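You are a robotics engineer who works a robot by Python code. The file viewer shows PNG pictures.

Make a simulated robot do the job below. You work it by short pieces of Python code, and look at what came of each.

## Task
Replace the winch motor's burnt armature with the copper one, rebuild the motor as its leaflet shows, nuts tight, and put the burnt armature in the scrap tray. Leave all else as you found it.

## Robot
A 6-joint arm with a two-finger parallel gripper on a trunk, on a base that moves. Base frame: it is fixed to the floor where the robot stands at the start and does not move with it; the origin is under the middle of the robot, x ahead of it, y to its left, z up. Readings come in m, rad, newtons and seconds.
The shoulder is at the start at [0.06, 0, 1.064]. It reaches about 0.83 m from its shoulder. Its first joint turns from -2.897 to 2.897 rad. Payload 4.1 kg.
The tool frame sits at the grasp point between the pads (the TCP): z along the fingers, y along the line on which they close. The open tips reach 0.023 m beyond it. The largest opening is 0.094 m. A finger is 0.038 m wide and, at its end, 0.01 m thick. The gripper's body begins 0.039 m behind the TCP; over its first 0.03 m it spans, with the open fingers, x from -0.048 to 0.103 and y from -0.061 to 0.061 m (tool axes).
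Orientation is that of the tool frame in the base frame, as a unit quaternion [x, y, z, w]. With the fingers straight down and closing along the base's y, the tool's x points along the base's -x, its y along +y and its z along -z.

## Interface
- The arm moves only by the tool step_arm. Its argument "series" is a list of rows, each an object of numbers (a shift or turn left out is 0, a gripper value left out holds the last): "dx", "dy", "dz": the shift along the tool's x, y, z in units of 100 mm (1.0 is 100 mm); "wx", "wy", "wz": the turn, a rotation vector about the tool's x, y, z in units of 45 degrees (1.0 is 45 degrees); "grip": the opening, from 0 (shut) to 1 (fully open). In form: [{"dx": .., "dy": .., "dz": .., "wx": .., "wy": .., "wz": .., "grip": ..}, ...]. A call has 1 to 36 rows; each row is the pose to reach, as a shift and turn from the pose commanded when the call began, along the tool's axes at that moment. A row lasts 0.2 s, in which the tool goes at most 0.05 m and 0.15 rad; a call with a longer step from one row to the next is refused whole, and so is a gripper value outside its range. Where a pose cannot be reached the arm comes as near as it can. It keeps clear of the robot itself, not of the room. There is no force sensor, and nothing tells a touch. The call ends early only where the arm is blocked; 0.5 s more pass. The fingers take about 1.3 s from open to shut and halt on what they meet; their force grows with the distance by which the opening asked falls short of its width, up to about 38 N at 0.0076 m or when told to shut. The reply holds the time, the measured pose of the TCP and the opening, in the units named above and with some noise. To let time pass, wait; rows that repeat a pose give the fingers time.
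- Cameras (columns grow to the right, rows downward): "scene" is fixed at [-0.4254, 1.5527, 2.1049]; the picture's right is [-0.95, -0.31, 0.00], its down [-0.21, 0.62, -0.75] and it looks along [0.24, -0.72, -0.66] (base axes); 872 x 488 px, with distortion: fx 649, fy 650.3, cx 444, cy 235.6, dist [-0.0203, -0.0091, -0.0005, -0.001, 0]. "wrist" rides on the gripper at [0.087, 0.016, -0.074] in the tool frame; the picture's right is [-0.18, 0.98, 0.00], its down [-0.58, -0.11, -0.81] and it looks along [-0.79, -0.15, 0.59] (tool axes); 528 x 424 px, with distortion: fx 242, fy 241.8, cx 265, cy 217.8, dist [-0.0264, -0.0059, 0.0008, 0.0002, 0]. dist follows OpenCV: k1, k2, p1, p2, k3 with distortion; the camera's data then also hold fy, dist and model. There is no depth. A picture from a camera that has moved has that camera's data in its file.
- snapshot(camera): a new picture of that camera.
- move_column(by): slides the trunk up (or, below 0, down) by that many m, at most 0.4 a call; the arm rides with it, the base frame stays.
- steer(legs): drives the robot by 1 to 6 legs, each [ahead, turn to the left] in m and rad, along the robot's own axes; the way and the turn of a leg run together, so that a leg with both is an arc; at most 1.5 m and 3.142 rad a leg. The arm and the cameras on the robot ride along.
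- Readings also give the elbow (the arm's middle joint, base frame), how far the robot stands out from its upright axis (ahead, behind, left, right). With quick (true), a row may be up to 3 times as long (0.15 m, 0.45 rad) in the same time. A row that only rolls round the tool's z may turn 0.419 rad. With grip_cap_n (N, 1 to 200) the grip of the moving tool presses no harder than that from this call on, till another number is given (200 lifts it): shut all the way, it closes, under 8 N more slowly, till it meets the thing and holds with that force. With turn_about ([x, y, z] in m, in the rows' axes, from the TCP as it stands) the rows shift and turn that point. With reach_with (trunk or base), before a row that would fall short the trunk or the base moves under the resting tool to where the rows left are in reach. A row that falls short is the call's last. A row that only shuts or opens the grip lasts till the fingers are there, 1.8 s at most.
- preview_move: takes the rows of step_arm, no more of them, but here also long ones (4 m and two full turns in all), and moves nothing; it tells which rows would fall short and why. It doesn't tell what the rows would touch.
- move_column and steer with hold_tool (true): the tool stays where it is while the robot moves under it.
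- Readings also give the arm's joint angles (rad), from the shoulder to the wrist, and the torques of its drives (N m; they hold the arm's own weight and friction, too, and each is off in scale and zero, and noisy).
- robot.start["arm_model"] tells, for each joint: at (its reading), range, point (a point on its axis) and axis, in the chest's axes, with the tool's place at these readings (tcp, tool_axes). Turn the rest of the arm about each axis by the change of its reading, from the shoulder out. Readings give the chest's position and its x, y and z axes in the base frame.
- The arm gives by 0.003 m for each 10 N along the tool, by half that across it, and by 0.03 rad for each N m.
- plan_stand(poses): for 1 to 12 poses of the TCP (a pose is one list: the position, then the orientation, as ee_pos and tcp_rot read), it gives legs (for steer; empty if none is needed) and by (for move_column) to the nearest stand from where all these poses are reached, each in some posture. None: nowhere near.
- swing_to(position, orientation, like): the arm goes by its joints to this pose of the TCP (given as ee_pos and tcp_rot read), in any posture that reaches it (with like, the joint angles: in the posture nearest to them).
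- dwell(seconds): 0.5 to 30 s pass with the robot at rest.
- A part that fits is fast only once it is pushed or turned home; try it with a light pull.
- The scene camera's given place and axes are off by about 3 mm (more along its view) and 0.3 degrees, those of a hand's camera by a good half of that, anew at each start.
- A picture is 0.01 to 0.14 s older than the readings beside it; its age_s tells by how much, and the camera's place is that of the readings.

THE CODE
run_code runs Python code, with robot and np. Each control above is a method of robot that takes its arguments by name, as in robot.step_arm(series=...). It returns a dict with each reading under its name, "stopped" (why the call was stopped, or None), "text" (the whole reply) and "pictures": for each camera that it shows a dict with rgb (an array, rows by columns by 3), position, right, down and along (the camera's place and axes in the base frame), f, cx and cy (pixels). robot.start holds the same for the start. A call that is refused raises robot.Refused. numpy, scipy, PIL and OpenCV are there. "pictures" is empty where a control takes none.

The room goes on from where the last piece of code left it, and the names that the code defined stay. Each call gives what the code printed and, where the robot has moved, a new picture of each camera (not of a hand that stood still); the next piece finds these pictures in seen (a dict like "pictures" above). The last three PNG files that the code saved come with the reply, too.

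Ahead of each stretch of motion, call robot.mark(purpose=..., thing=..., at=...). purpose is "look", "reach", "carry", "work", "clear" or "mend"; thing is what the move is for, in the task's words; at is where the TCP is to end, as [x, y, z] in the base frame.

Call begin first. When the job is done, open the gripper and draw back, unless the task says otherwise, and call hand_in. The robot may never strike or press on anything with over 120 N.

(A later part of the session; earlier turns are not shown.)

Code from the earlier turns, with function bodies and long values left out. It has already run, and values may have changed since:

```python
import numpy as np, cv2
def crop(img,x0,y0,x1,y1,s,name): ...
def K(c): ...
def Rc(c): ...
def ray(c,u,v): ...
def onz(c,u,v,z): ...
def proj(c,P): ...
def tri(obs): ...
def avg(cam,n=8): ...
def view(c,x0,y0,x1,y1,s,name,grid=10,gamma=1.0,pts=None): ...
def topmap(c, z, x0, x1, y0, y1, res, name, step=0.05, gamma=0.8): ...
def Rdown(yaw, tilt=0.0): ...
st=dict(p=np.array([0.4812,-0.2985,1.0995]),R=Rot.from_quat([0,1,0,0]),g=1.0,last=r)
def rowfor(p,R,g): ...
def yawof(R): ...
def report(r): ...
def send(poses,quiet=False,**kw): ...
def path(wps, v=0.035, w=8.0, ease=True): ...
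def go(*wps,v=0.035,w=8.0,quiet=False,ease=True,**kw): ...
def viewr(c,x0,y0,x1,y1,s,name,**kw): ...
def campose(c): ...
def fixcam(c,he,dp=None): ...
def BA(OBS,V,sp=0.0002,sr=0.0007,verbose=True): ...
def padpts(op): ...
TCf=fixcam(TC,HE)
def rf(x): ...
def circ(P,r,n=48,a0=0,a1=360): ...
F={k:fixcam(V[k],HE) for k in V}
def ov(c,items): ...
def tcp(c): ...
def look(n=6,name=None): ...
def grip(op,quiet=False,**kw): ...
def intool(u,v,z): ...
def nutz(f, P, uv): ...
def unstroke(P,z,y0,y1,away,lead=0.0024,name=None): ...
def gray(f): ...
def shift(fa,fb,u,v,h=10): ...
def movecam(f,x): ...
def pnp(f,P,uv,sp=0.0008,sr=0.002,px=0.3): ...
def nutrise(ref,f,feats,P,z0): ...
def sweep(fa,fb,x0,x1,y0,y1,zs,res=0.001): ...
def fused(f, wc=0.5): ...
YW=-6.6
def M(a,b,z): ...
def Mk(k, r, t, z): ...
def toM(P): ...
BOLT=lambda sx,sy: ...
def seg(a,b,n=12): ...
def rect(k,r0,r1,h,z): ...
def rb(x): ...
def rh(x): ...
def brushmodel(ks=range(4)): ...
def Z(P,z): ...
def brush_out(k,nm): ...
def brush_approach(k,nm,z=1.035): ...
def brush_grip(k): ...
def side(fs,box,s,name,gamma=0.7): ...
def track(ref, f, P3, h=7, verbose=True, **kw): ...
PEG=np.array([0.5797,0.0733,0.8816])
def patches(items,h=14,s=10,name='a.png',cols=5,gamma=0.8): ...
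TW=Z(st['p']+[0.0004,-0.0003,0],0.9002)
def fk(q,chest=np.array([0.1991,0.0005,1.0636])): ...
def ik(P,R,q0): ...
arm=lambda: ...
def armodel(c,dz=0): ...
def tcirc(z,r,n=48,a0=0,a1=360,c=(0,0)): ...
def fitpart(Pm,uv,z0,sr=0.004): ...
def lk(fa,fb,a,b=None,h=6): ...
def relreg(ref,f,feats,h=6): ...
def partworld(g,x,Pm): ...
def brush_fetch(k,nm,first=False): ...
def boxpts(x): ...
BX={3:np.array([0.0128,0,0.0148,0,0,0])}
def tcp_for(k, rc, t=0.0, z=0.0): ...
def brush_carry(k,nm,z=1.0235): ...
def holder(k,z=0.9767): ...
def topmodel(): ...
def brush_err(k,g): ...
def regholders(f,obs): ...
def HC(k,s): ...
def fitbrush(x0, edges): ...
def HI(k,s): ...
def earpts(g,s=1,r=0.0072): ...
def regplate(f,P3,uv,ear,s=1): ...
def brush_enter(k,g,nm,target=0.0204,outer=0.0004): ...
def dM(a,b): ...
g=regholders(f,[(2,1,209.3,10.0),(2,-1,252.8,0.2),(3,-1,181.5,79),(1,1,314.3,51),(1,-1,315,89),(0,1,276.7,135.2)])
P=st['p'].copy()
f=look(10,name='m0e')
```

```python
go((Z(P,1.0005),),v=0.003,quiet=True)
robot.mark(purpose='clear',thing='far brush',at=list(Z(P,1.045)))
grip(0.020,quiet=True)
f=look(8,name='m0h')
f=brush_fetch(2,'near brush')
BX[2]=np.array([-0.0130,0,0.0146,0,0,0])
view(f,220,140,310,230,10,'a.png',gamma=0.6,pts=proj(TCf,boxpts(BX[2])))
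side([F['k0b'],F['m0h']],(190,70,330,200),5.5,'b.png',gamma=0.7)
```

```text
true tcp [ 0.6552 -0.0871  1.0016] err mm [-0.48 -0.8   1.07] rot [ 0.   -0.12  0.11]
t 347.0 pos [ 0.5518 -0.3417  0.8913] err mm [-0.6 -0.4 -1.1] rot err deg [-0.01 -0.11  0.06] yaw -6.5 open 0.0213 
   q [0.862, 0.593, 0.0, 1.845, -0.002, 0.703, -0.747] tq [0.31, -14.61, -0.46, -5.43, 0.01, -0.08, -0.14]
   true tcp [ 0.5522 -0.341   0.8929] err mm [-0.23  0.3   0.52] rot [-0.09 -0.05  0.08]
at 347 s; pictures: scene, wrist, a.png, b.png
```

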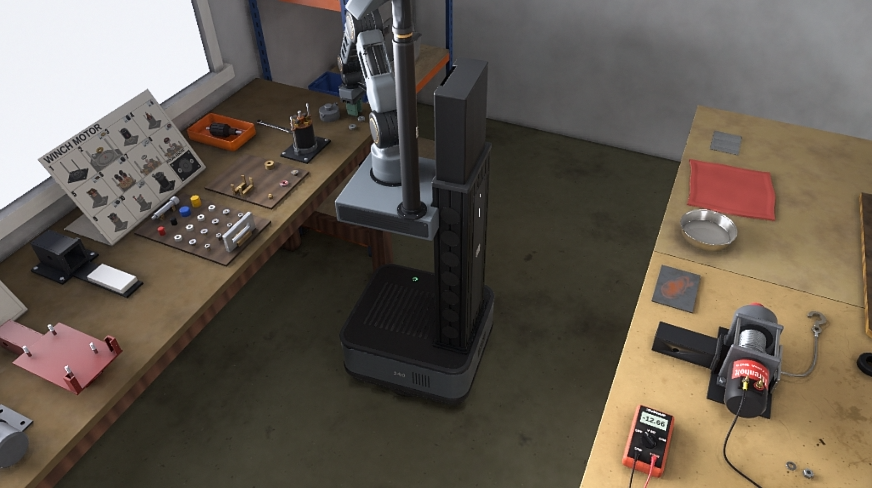

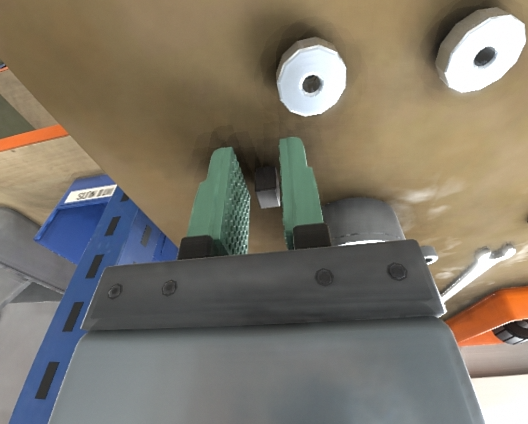

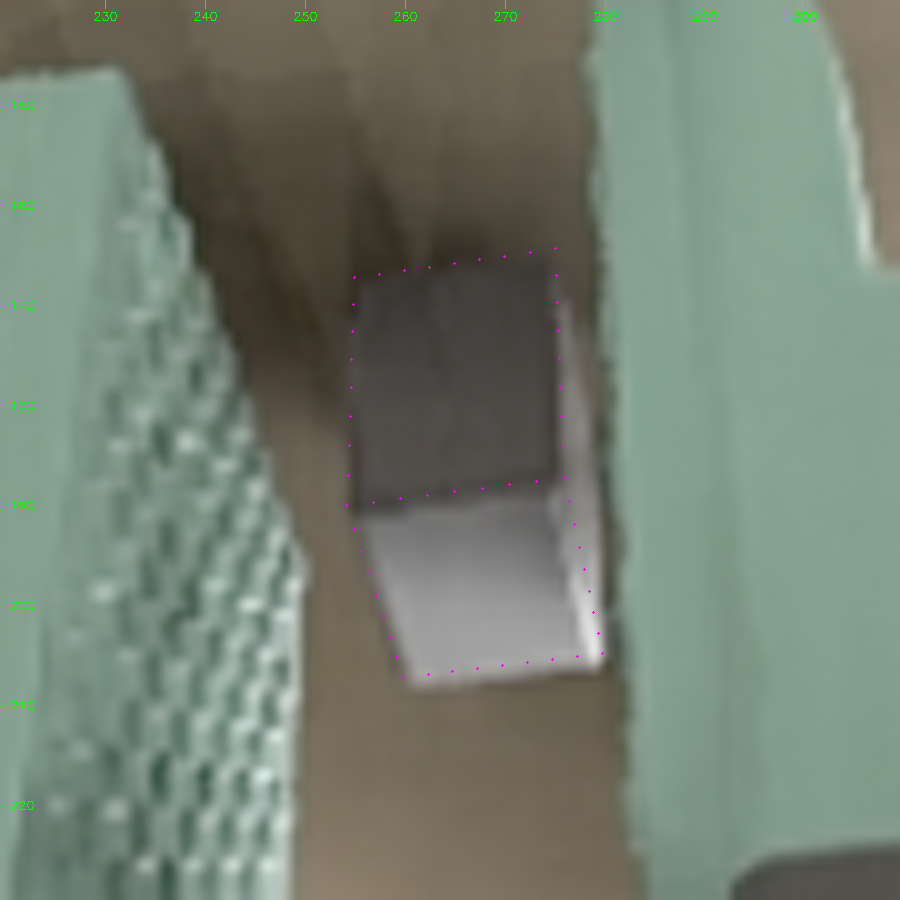

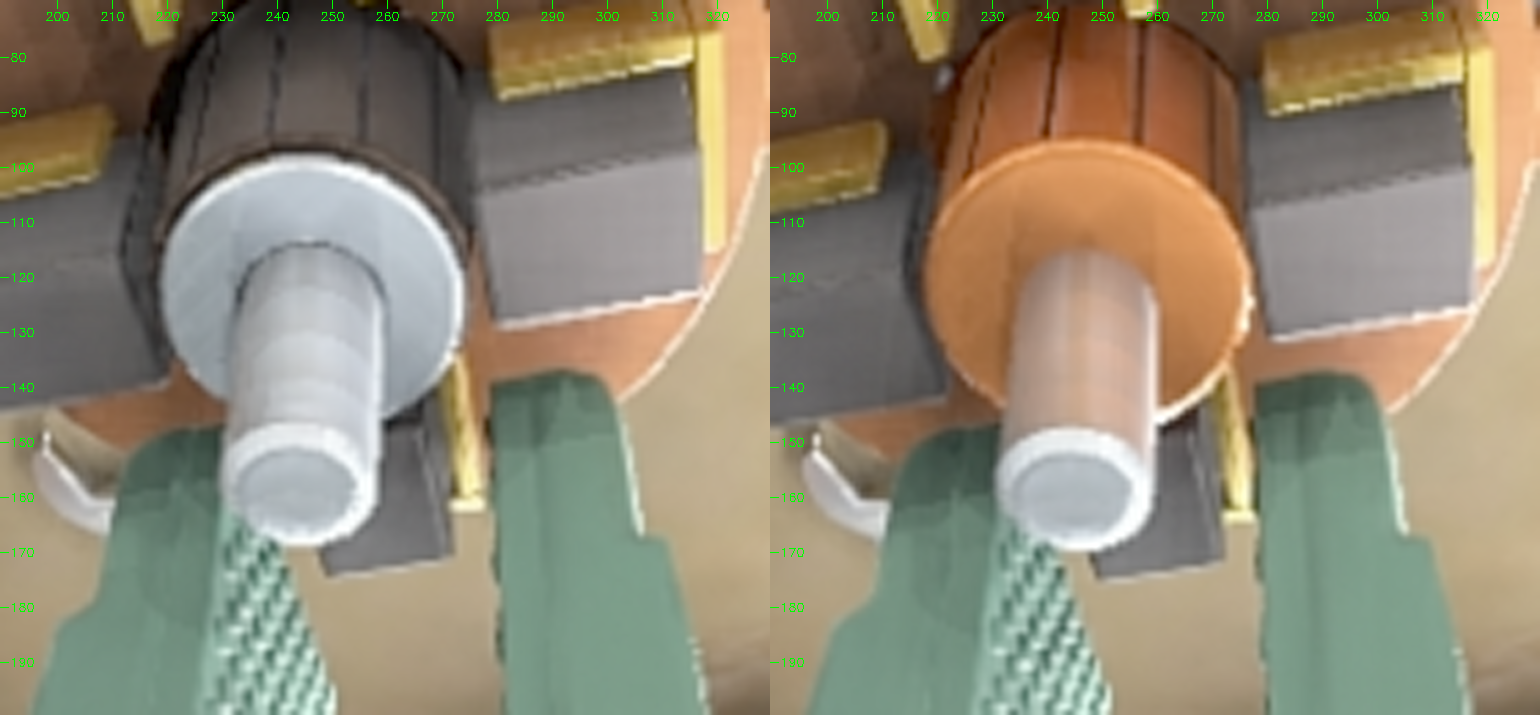

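```python
BX[2]=np.array([-0.0137,0,0.0146,0,0,0])
f=brush_carry(2,'near brush')
view(f,230,110,335,225,9,'a.png',gamma=0.55)
view(f,230,110,335,225,9,'b.png',gamma=0.55,pts=np.concatenate([proj(f,topmodel()),proj(TCf,boxpts(BX[2]))]))
side([F['k2b'],F['k2c'],F['m1c']],(235,120,335,230),5.5,'c.png',gamma=0.55)
```

```text
true tcp [ 0.5522 -0.3411  0.8927] err mm [-0.23  0.21  0.31] rot [-0.09 -0.05  0.08]
t 351.9 pos [ 0.5881 -0.0795  1.024 ] err mm [ 0.1 -0.9  0.5] rot err deg [0.01 0.11 0.06] yaw -6.5 open 0.0108 
   q [0.236, 0.038, 0.0, 2.18, 0.0, 0.925, -0.12] tq [0.61, -8.52, -0.39, -6.41, 0.07, -0.06, -0.21]
   true tcp [ 0.588  -0.0788  1.0233] err mm [-0.01 -0.16 -0.15] rot [-0.17  0.01  0.14]
at 352 s; pictures: scene, wrist, a.png, b.png, c.png
```

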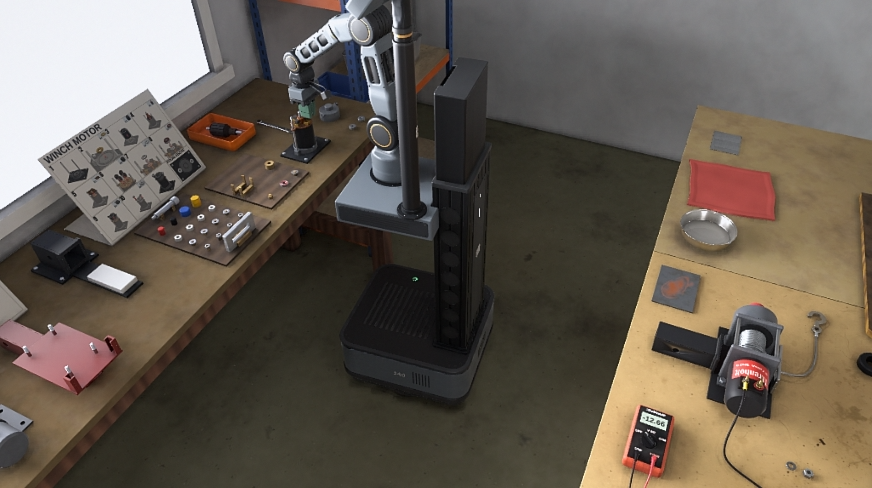

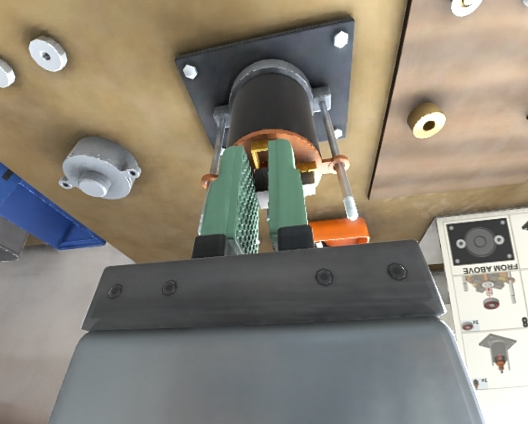

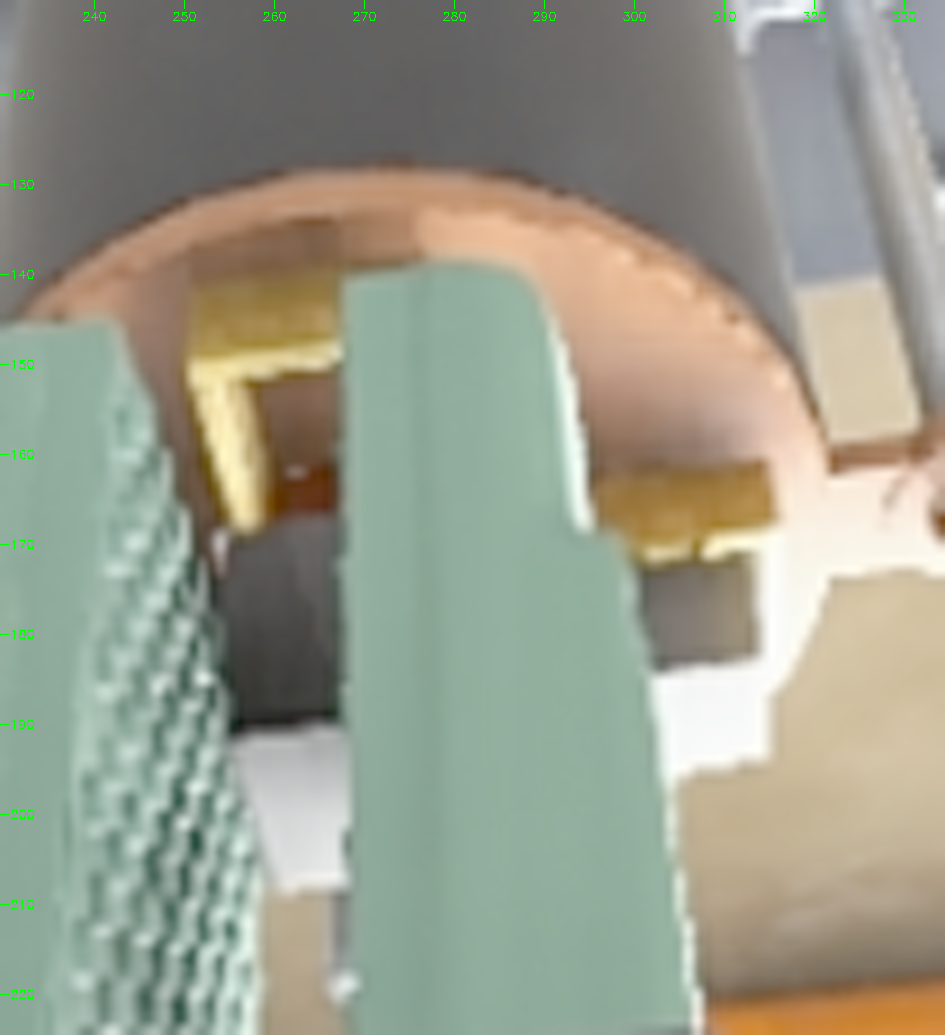

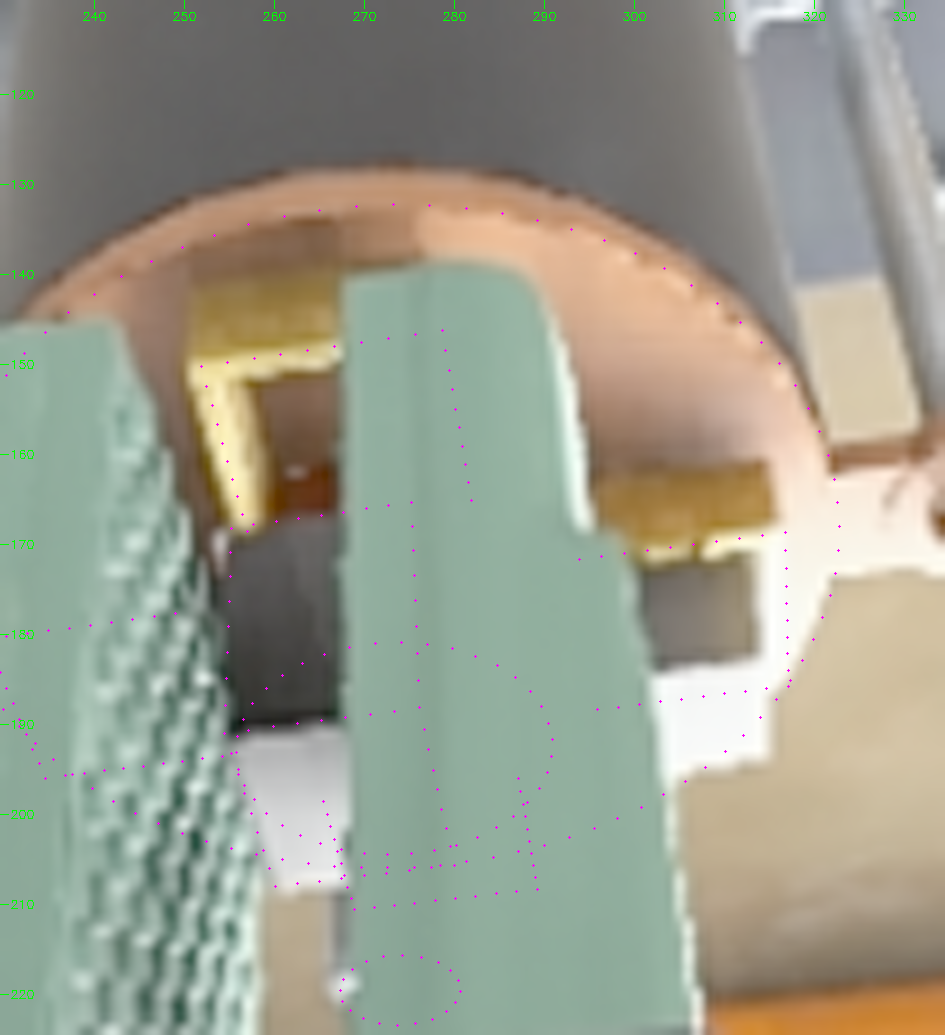

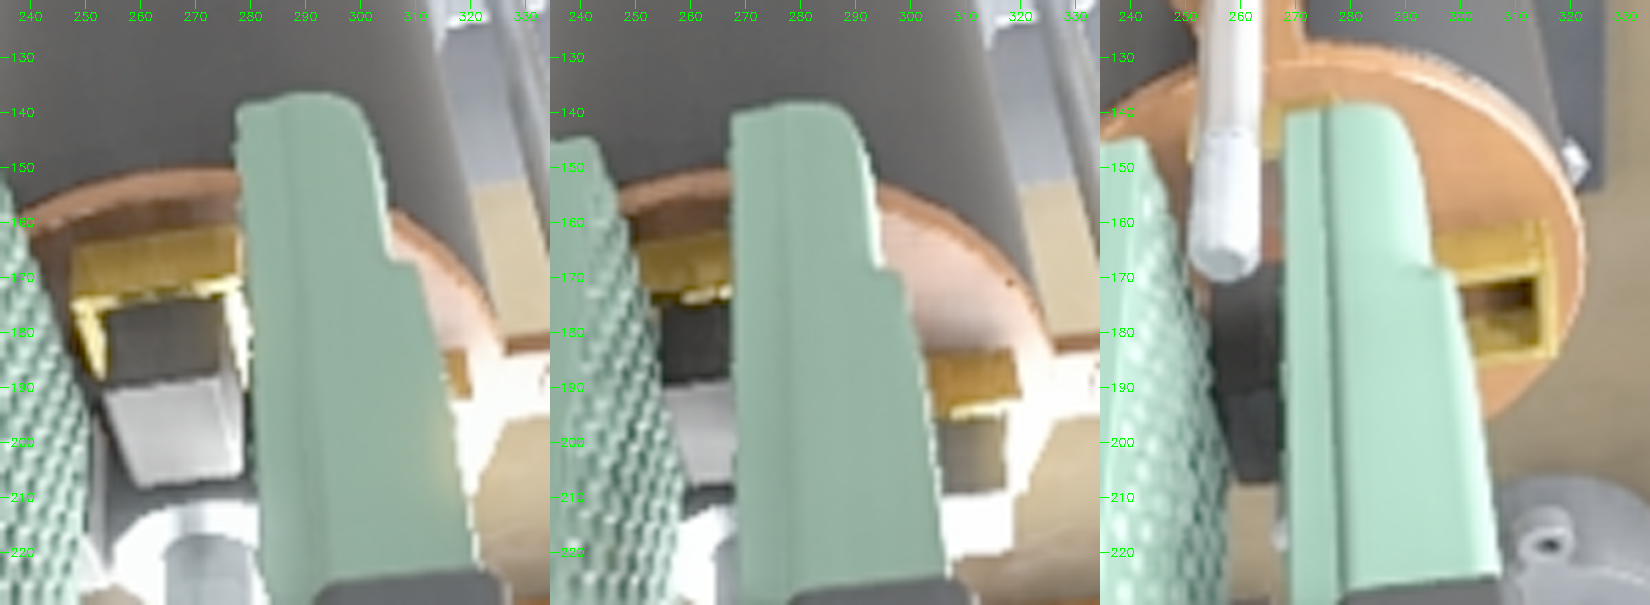

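```python
BX[2]=fitbrush(BX[2],[(0,1,261,190.6),(2,3,263,208.2),(4,5,263,167.3)])
P3=[HC(2,1),HC(1,1),Mk(2,0.0155,0.0085,0.9767),Mk(2,0.0309,0.0085,0.9685),Mk(1,0.0309,0.0085,0.9685)]
print(proj(f,P3).round(1))
g=pnp(f,P3,[(250.6,149.9),(316.1,168.3),(255.0,168.6),(250.9,141.0),(315.0,160.6)],px=0.5); print(g['res'].round(1).tolist()); brush_err(2,g)
r=F['k2c']; rb=F['k2b']
view(rb,240,155,290,215,16,'a.png',gamma=0.7,pts=proj(TCf,boxpts(np.array([-0.013,0,0.0146,0,0,0]))))
view(f,240,135,290,195,16,'b.png',gamma=0.9,pts=np.concatenate([proj(g,rect(2,0.0155,0.0289,0.0064,0.9767)),proj(g,rect(2,0.0155,0.0309,0.0085,0.9767))]))
```

```text
brush [-13.9513   0.      14.5221] [ 0.1  0.5 -0.5 -0.2]
[[251.5 150. ]
 [317.1 168.4]
 [256.7 168.6]
 [251.9 141.8]
 [315.5 160.2]]
[[-0.2, 0.0], [0.1, -0.0], [0.8, -0.1], [0.0, 0.7], [-0.3, -0.5]]
   brush foot: r 20.55 t -0.25 z 990.9 yaw err 0.16
at 352 s; pictures: a.png, b.png
```

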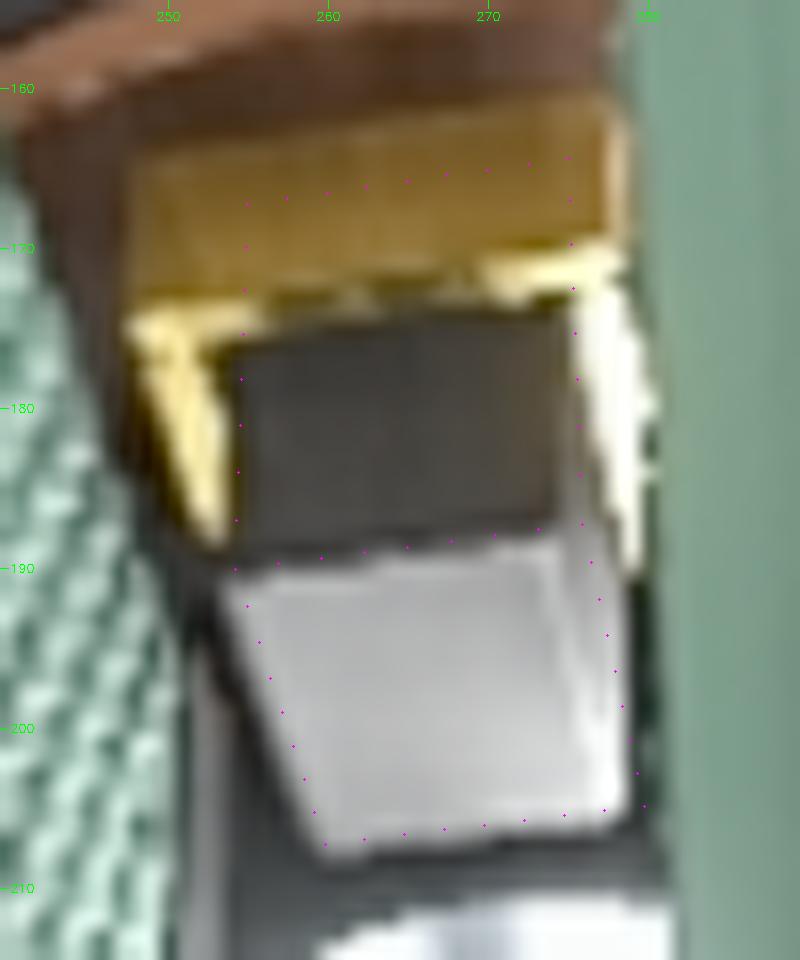

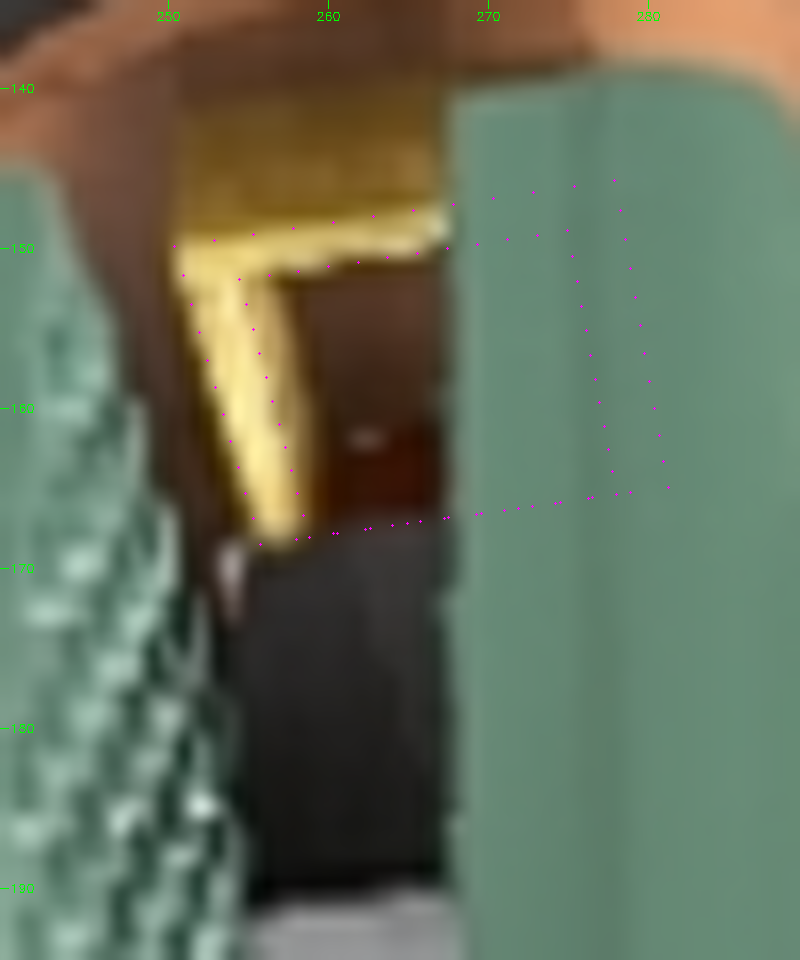

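```python
P=st['p']+Mk(2,0.0203,0.00005,0)-Mk(2,0.02055,-0.00025,0); o=Mk(2,0.0004,0,0)-Mk(2,0,0,0)
robot.mark(purpose='carry',thing='near brush',at=list(Z(P,1.0012)))
go((Z(P+o,1.021),),(Z(P+o,1.0175),),(Z(P,1.0112),),v=0.004)
f=look(12,name='m2d'); F['m2d']=f=fused(f)
view(f,240,145,290,205,16,'b.png',gamma=0.8,pts=np.concatenate([proj(f,rect(2,0.0155,0.0289,0.0064,0.9767)),proj(f,rect(2,0.0155,0.0309,0.0085,0.9767))]))
view(f,290,160,335,215,16,'a.png',gamma=0.9)
print(proj(f,P3).round(1))
```

```text
t 353.1 pos [ 0.587  -0.078   1.0116] err mm [-1.2  0.9  0.4] rot err deg [0.01 0.11 0.06] yaw -6.5 open 0.0108 
   q [0.236, 0.059, 0.0, 2.197, 0.0, 0.887, -0.12] tq [0.22, -8.59, -0.47, -6.06, 0.02, -0.06, -0.17]
   true tcp [ 0.5877 -0.0777  1.0118] err mm [-0.44  1.25  0.62] rot [-0.14  0.03  0.17]
[[250.  163.8]
 [318.7 181.9]
 [255.6 182.1]
 [250.5 154.7]
 [317.  172.9]]
at 353 s; pictures: scene, wrist, b.png, a.png
```

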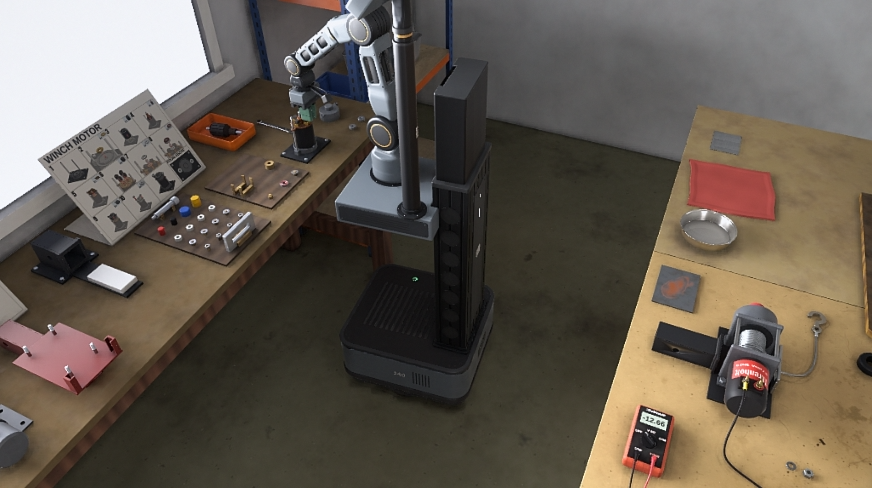

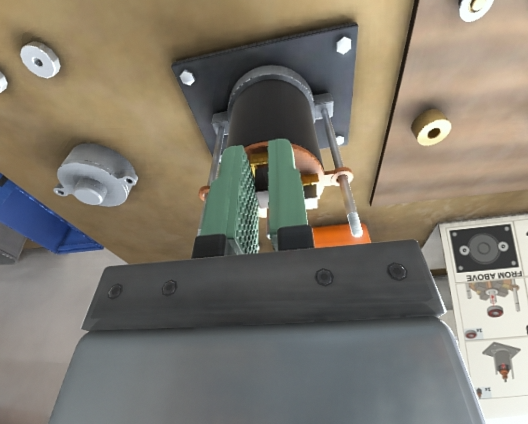

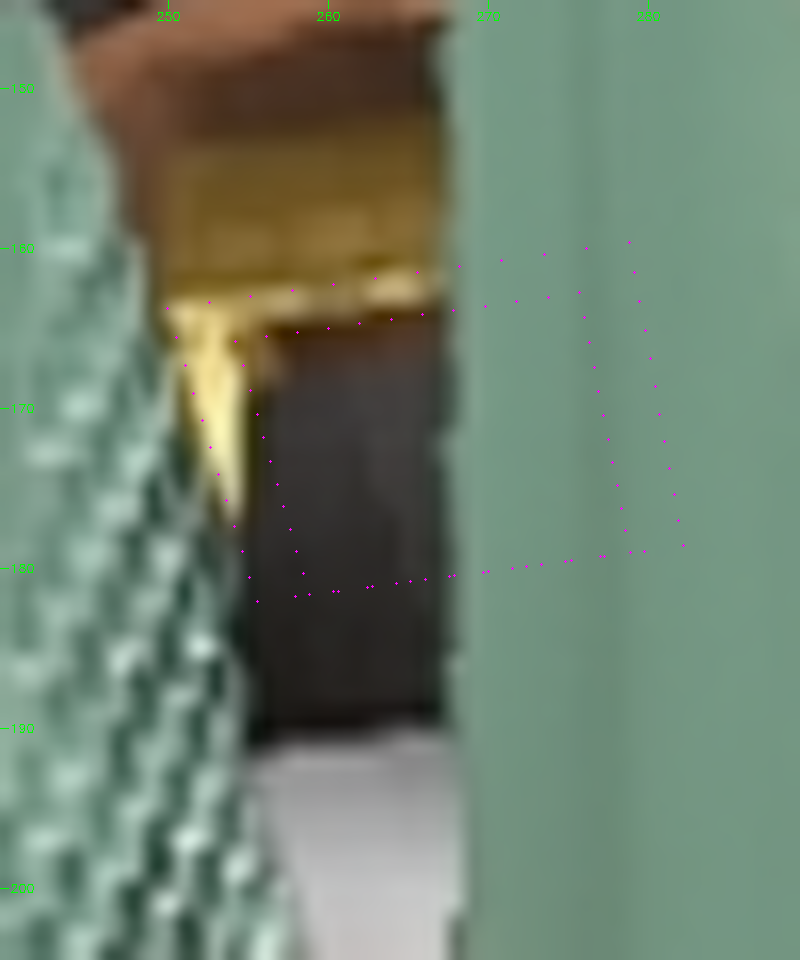

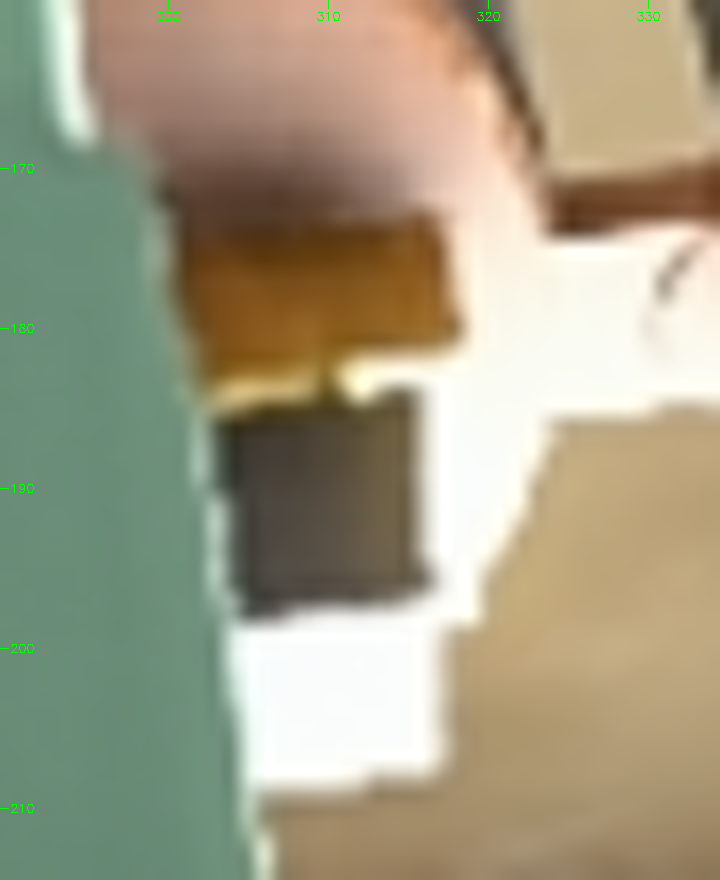

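```python
g=pnp(f,[P3[i] for i in (0,1,3,4)],[(249.7,163.3),(318.6,181.3),(250.2,153.9),(317.1,172.7)],px=0.4); print(g['res'].round(1).tolist()); rc,t,z=brush_err(2,g)
assert abs(t)<0.0008 and 0.0192<rc<0.0215
P=st['p']+Mk(2,0.0203,0,0)-Mk(2,rc,t,0)
go((Z(P,1.0103),),(Z(P,1.0055),),v=0.003)
f=look(10,name='m2e')
side([F['k2c'],f],(235,120,335,230),6,'a.png',gamma=0.6)
```

```text
[[0.1, -0.1], [0.0, 0.1], [0.1, 0.2], [-0.1, -0.3]]
   brush foot: r 20.73 t -0.21 z 978.9 yaw err 0.17
t 353.7 pos [ 0.5886 -0.0798  1.0075] err mm [ 0.  -0.6  2. ] rot err deg [-0.13 -0.22  0.18] yaw -6.4 open 0.0108 
   q [0.237, 0.066, 0.0, 2.201, -0.002, 0.871, -0.12] tq [0.54, -6.19, -0.32, -5.71, 0.09, -0.13, -0.24]
   true tcp [ 0.5891 -0.079   1.009 ] err mm [0.56 0.16 3.5 ] rot [-0.35 -0.16  0.05]
at 354 s; pictures: scene, wrist, a.png
```

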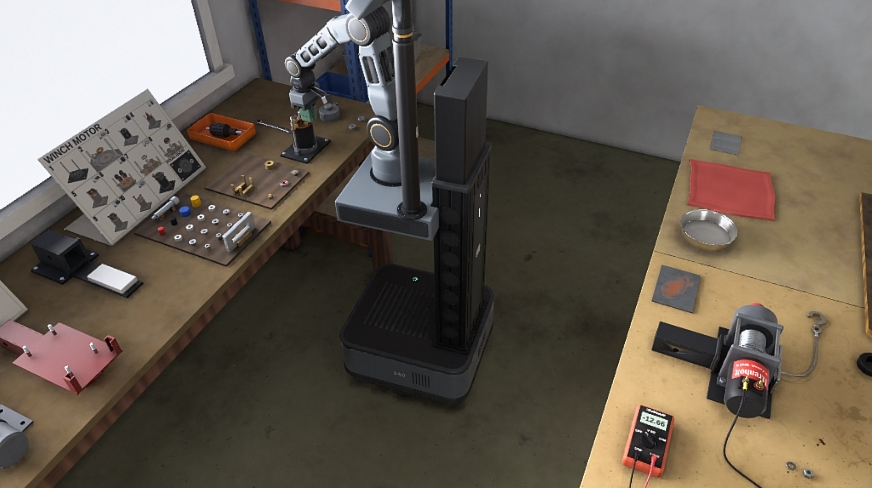

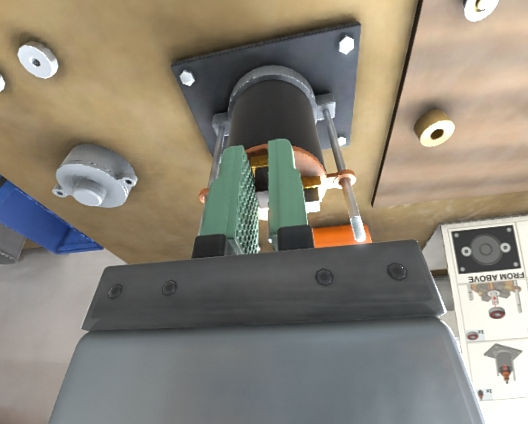

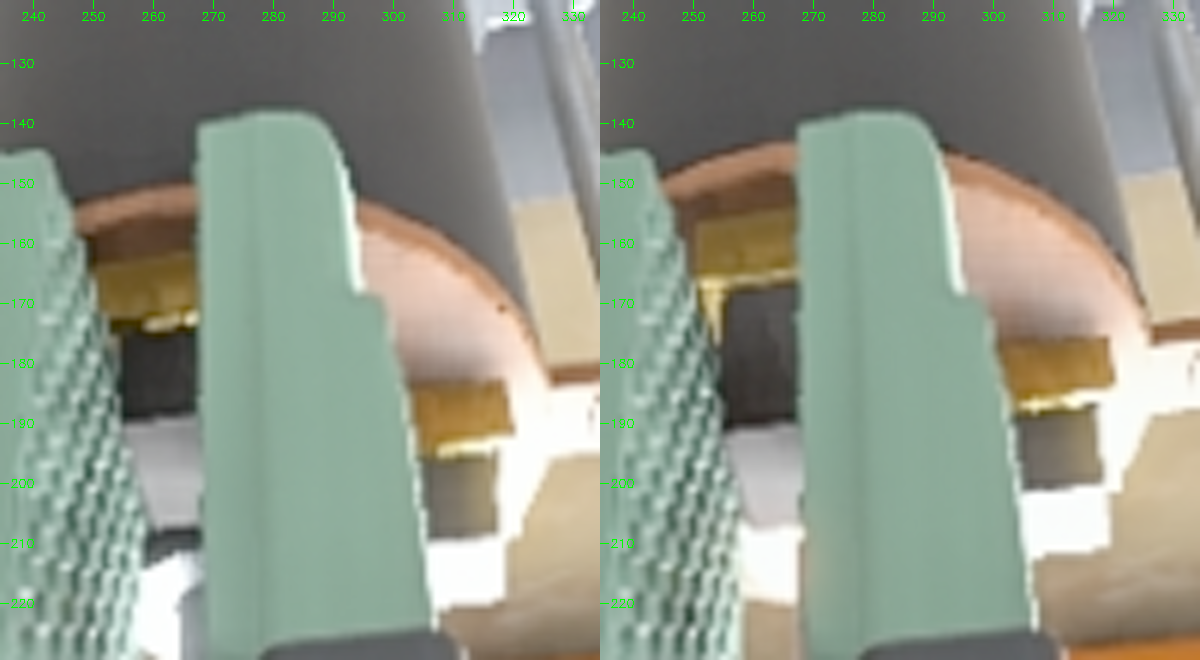

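```python
P0=st['p'].copy()
robot.mark(purpose='mend',thing='near brush',at=list(Z(P0,1.0012)))
go((Z(P0+dM(0.3,0.15),1.0078),),(Z(P0+dM(0.4,0.45),1.0075),),(Z(P0+dM(0.4,0.7),1.0068),),(Z(P0+dM(0.2,0.35),1.005),),v=0.0012,ease=False)
f=look(10,name='m2f')
side([F['m2e'],f],(235,120,335,230),6,'a.png',gamma=0.6)
```

```text
t 355.0 pos [ 0.5898 -0.0786  1.0053] err mm [1.  0.3 0.3] rot err deg [0.01 0.11 0.18] yaw -6.4 open 0.0108 
   q [0.236, 0.073, 0.0, 2.201, 0.0, 0.867, -0.12] tq [0.05, -8.29, -0.63, -6.66, -0.04, -0.05, -0.1]
   true tcp [ 0.5894 -0.0784  1.0056] err mm [0.62 0.48 0.55] rot [-0.04  0.05  0.22]
at 355 s; pictures: scene, wrist, a.png
```

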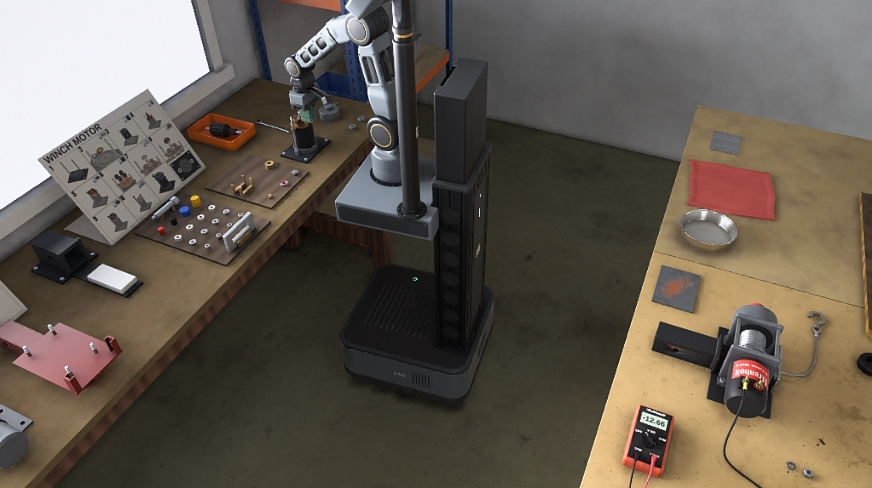

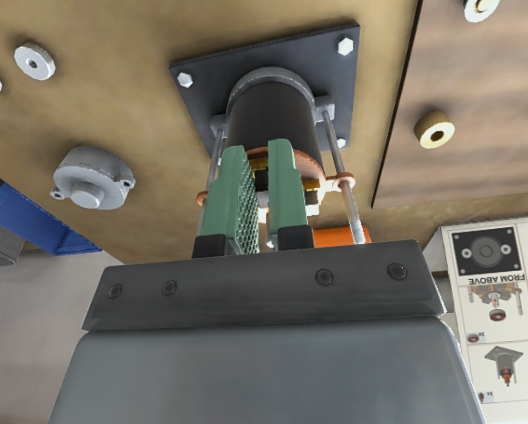

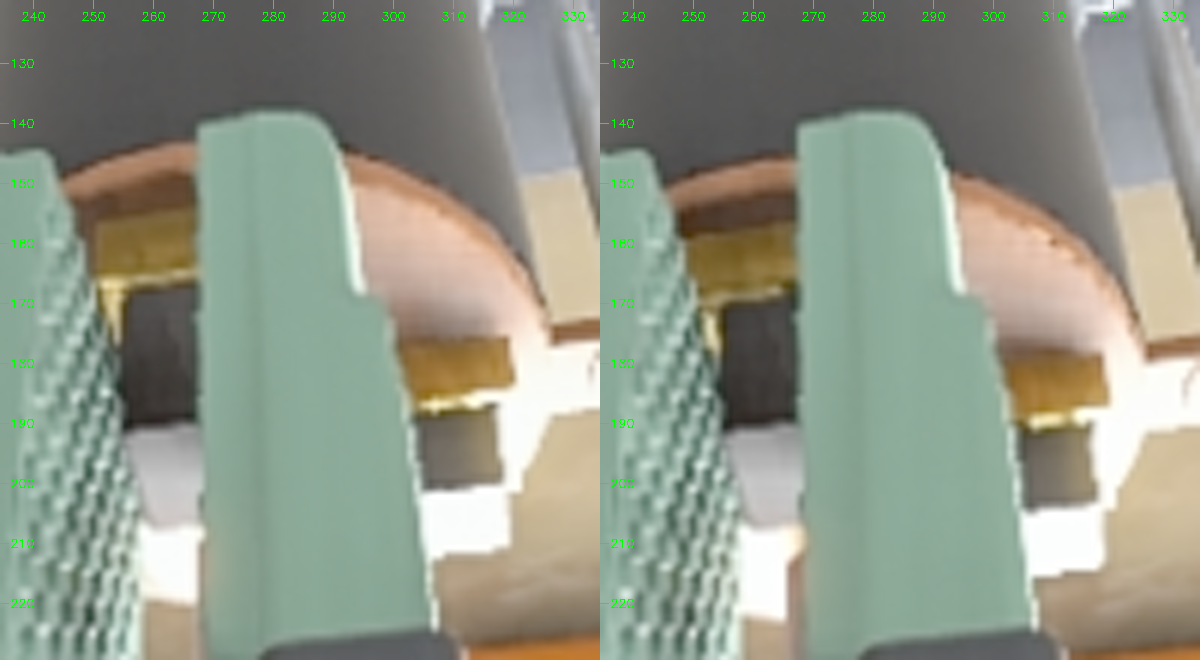

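```python
P=st['p'].copy()
robot.mark(purpose='work',thing='near brush',at=list(Z(P,0.9983)))
go((Z(P,0.9983),),v=0.003)
f=look(10,name='m2g')
side([F['k2c'],f],(235,120,335,230),6,'a.png',gamma=0.6)
side([F['w4'],F['w5'],F['w6']],(205,110,325,240),4.6,'b.png',gamma=0.8)
side([F['w7'],F['w8'],F['w9']],(205,110,325,240),4.6,'c.png',gamma=0.8)
print(TW,PEG,[ (k,F[k]['tcp']) for k in ['w4','w5','w6','w7','w8','w9']])
```

```text
t 356.0 pos [ 0.5879 -0.0792  1.0003] err mm [-0.9 -0.3  2. ] rot err deg [ 0.1  -0.24  0.06] yaw -6.5 open 0.0108 
   q [0.234, 0.084, 0.0, 2.208, 0.0, 0.848, -0.12] tq [0.47, -6.08, -0.54, -4.78, 0.09, -0.3, -0.18]
   true tcp [ 0.5892 -0.0782  0.9998] err mm [0.36 0.67 1.54] rot [-0.14 -0.18  0.1 ]
[0.5812 0.0727 0.9002] [0.5797 0.0733 0.8816] [('w4', array([ 0.6235, -0.0823,  1.0085])), ('w5', array([ 0.6234, -0.0827,  1.0147])), ('w6', array([0.5801, 0.0736, 0.9273])), ('w7', array([0.5798, 0.0739, 0.9077])), ('w8', array([0.5796, 0.0731, 0.9019])), ('w9', array([0.5802, 0.0736, 0.9013]))]
at 356 s; pictures: scene, wrist, a.png, b.png, c.png
```

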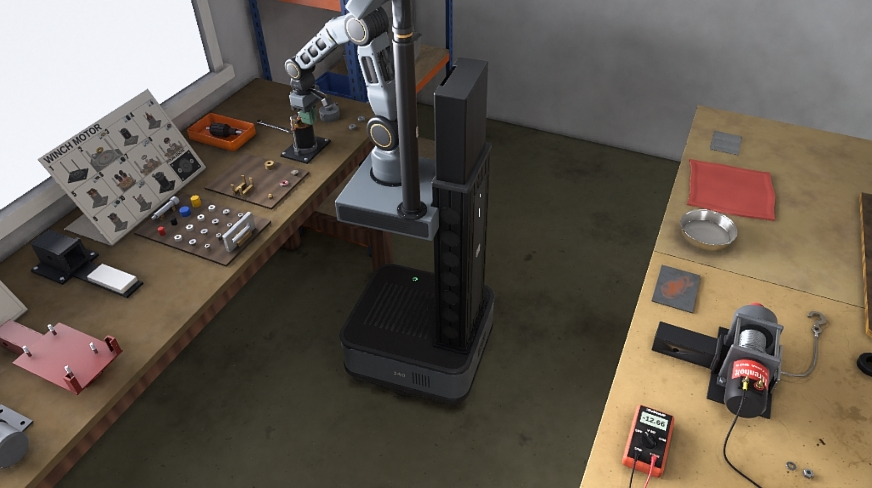

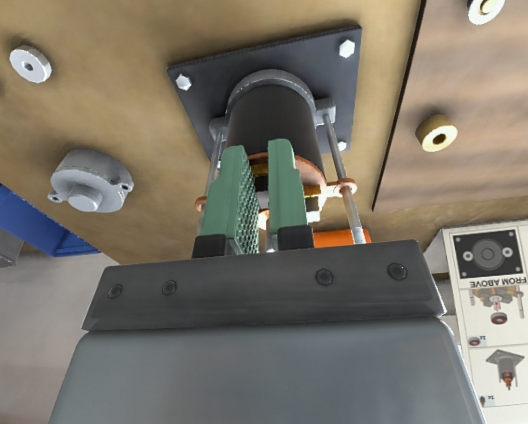

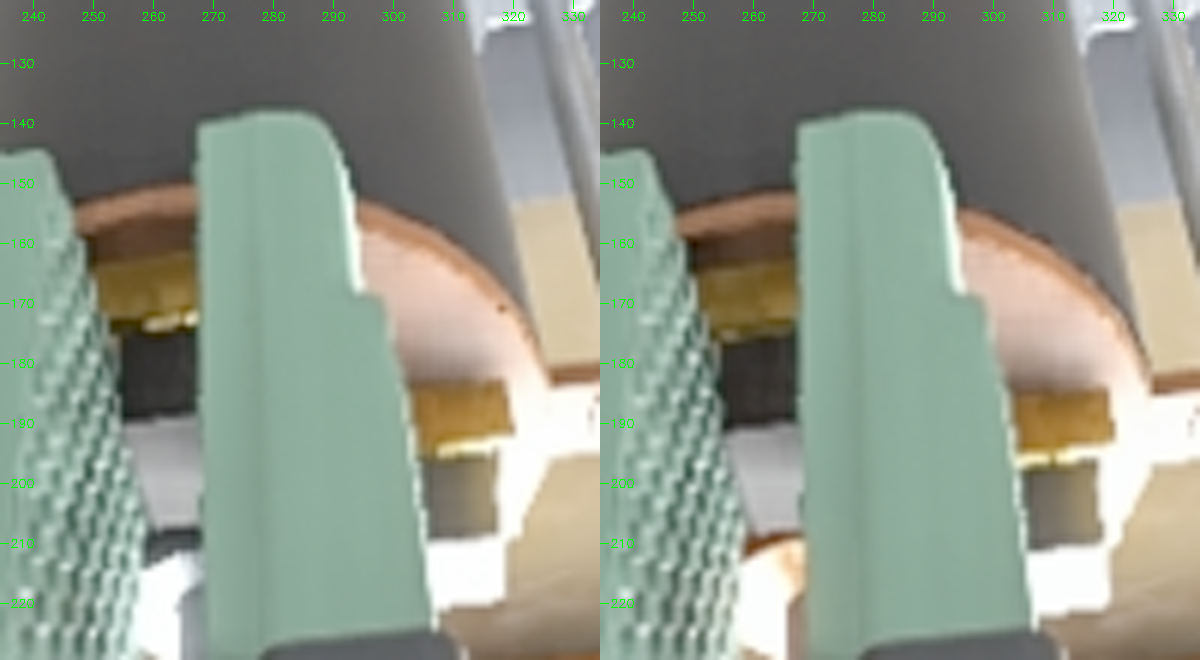

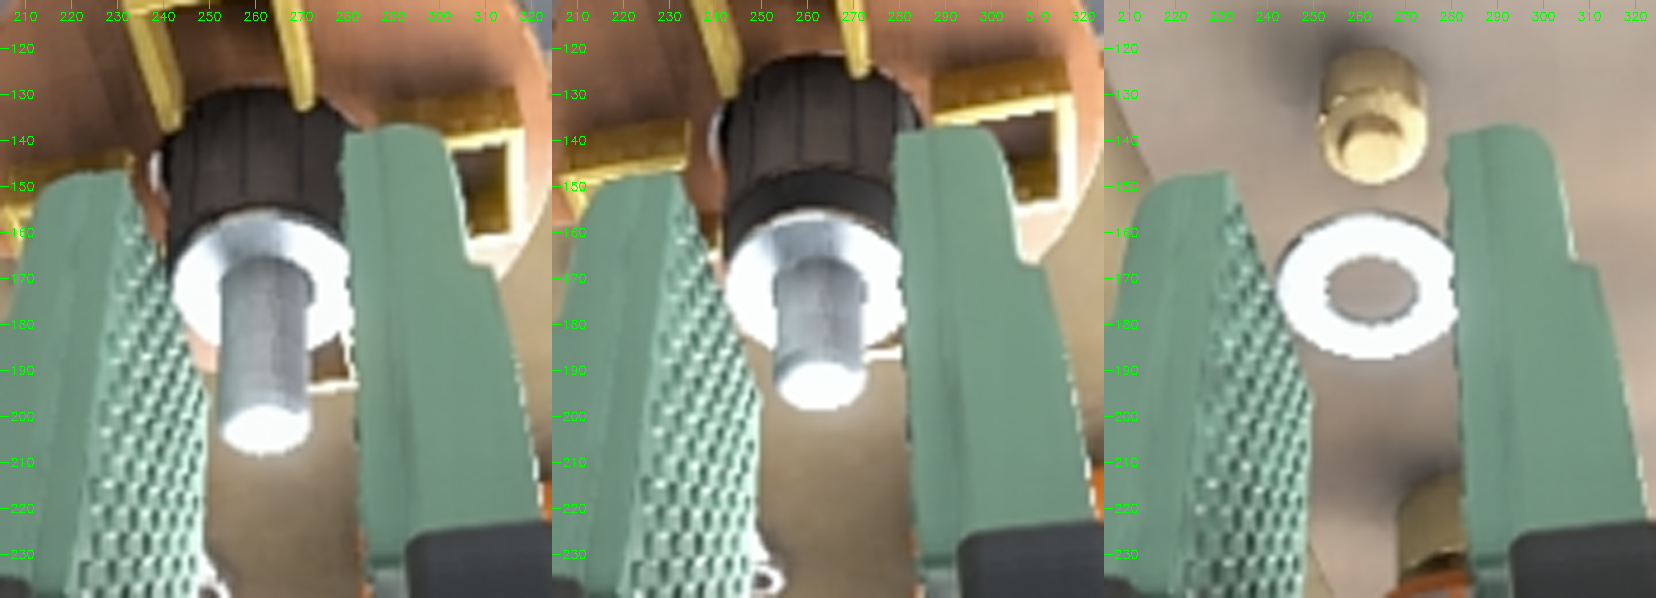

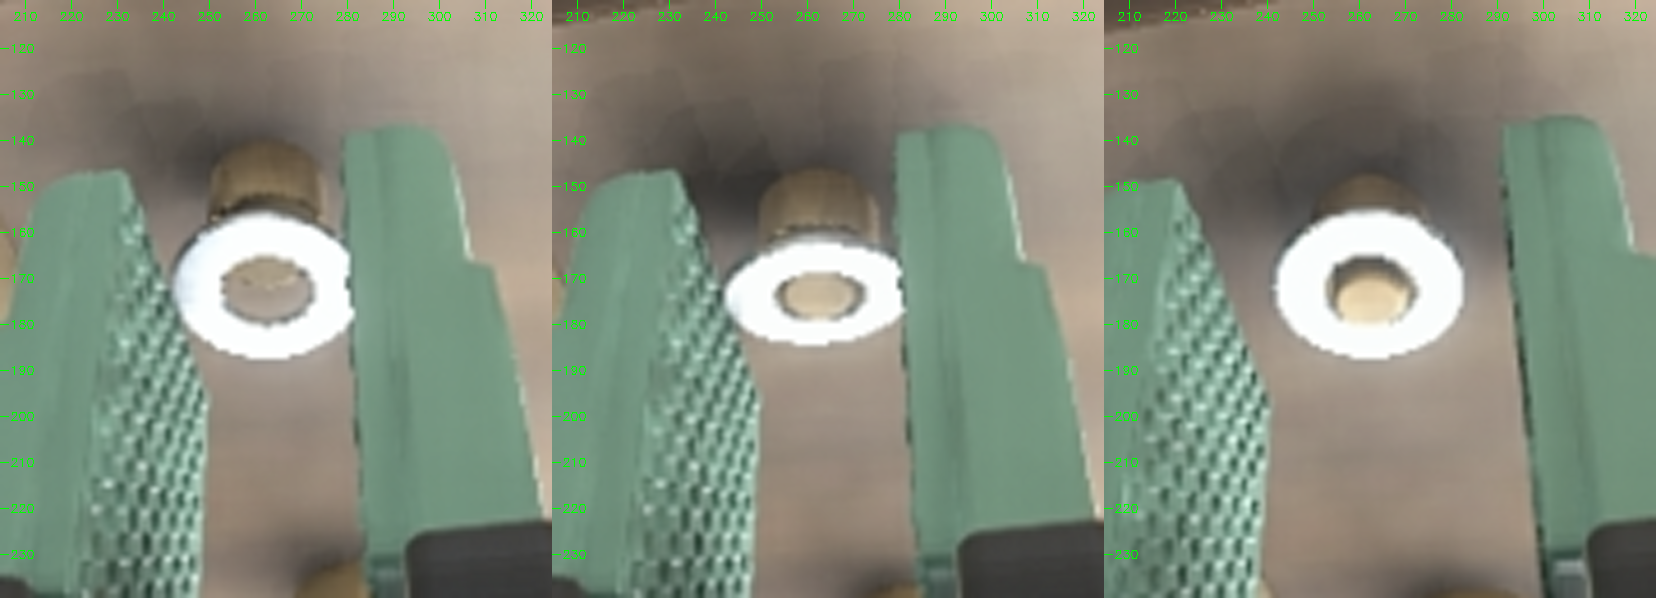

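```python
go((Z(P,1.0005),),v=0.003,quiet=True)
robot.mark(purpose='clear',thing='near brush',at=list(Z(P,1.04)))
grip(0.020,quiet=True)
f=look(8,name='m2h')
TW2=TW+np.array([-0.0003,0.0003,-0.0013])
robot.mark(purpose='reach',thing='steel washer',at=list(TW2))
go((Z(P,1.035),YW),(Z(0.6*P+0.4*TW2,1.05)+[-0.008,0,0],YW,0,0.028),(Z(TW2,0.97),YW,0,0.032),(Z(TW2,0.915),YW),quiet=True)
go((TW2,),v=0.006)
f=look(12,name='s0')
side([F['w9'],f],(215,125,315,215),7,'a.png',gamma=0.8)
side([F['k2b'],F['m2h']],(235,120,335,230),6,'b.png',gamma=0.6)
```

```text
true tcp [ 0.5887 -0.0784  1.0015] err mm [-0.17  0.44  1.02] rot [-0.12 -0.04  0.19]
t 360.8 pos [0.5809 0.0722 0.899 ] err mm [ 0.  -0.8  0.1] rot err deg [ 0.11 -0.01  0.18] yaw -6.4 open 0.0318 
   q [-0.22, 0.314, 0.0, 2.307, 0.003, 0.522, 0.33] tq [0.55, -10.42, -0.48, -4.54, 0.01, -0.05, -0.14]
   true tcp [0.5811 0.0734 0.8991] err mm [0.17 0.38 0.23] rot [0.07 0.09 0.18]
at 361 s; pictures: scene, wrist, a.png, b.png
```

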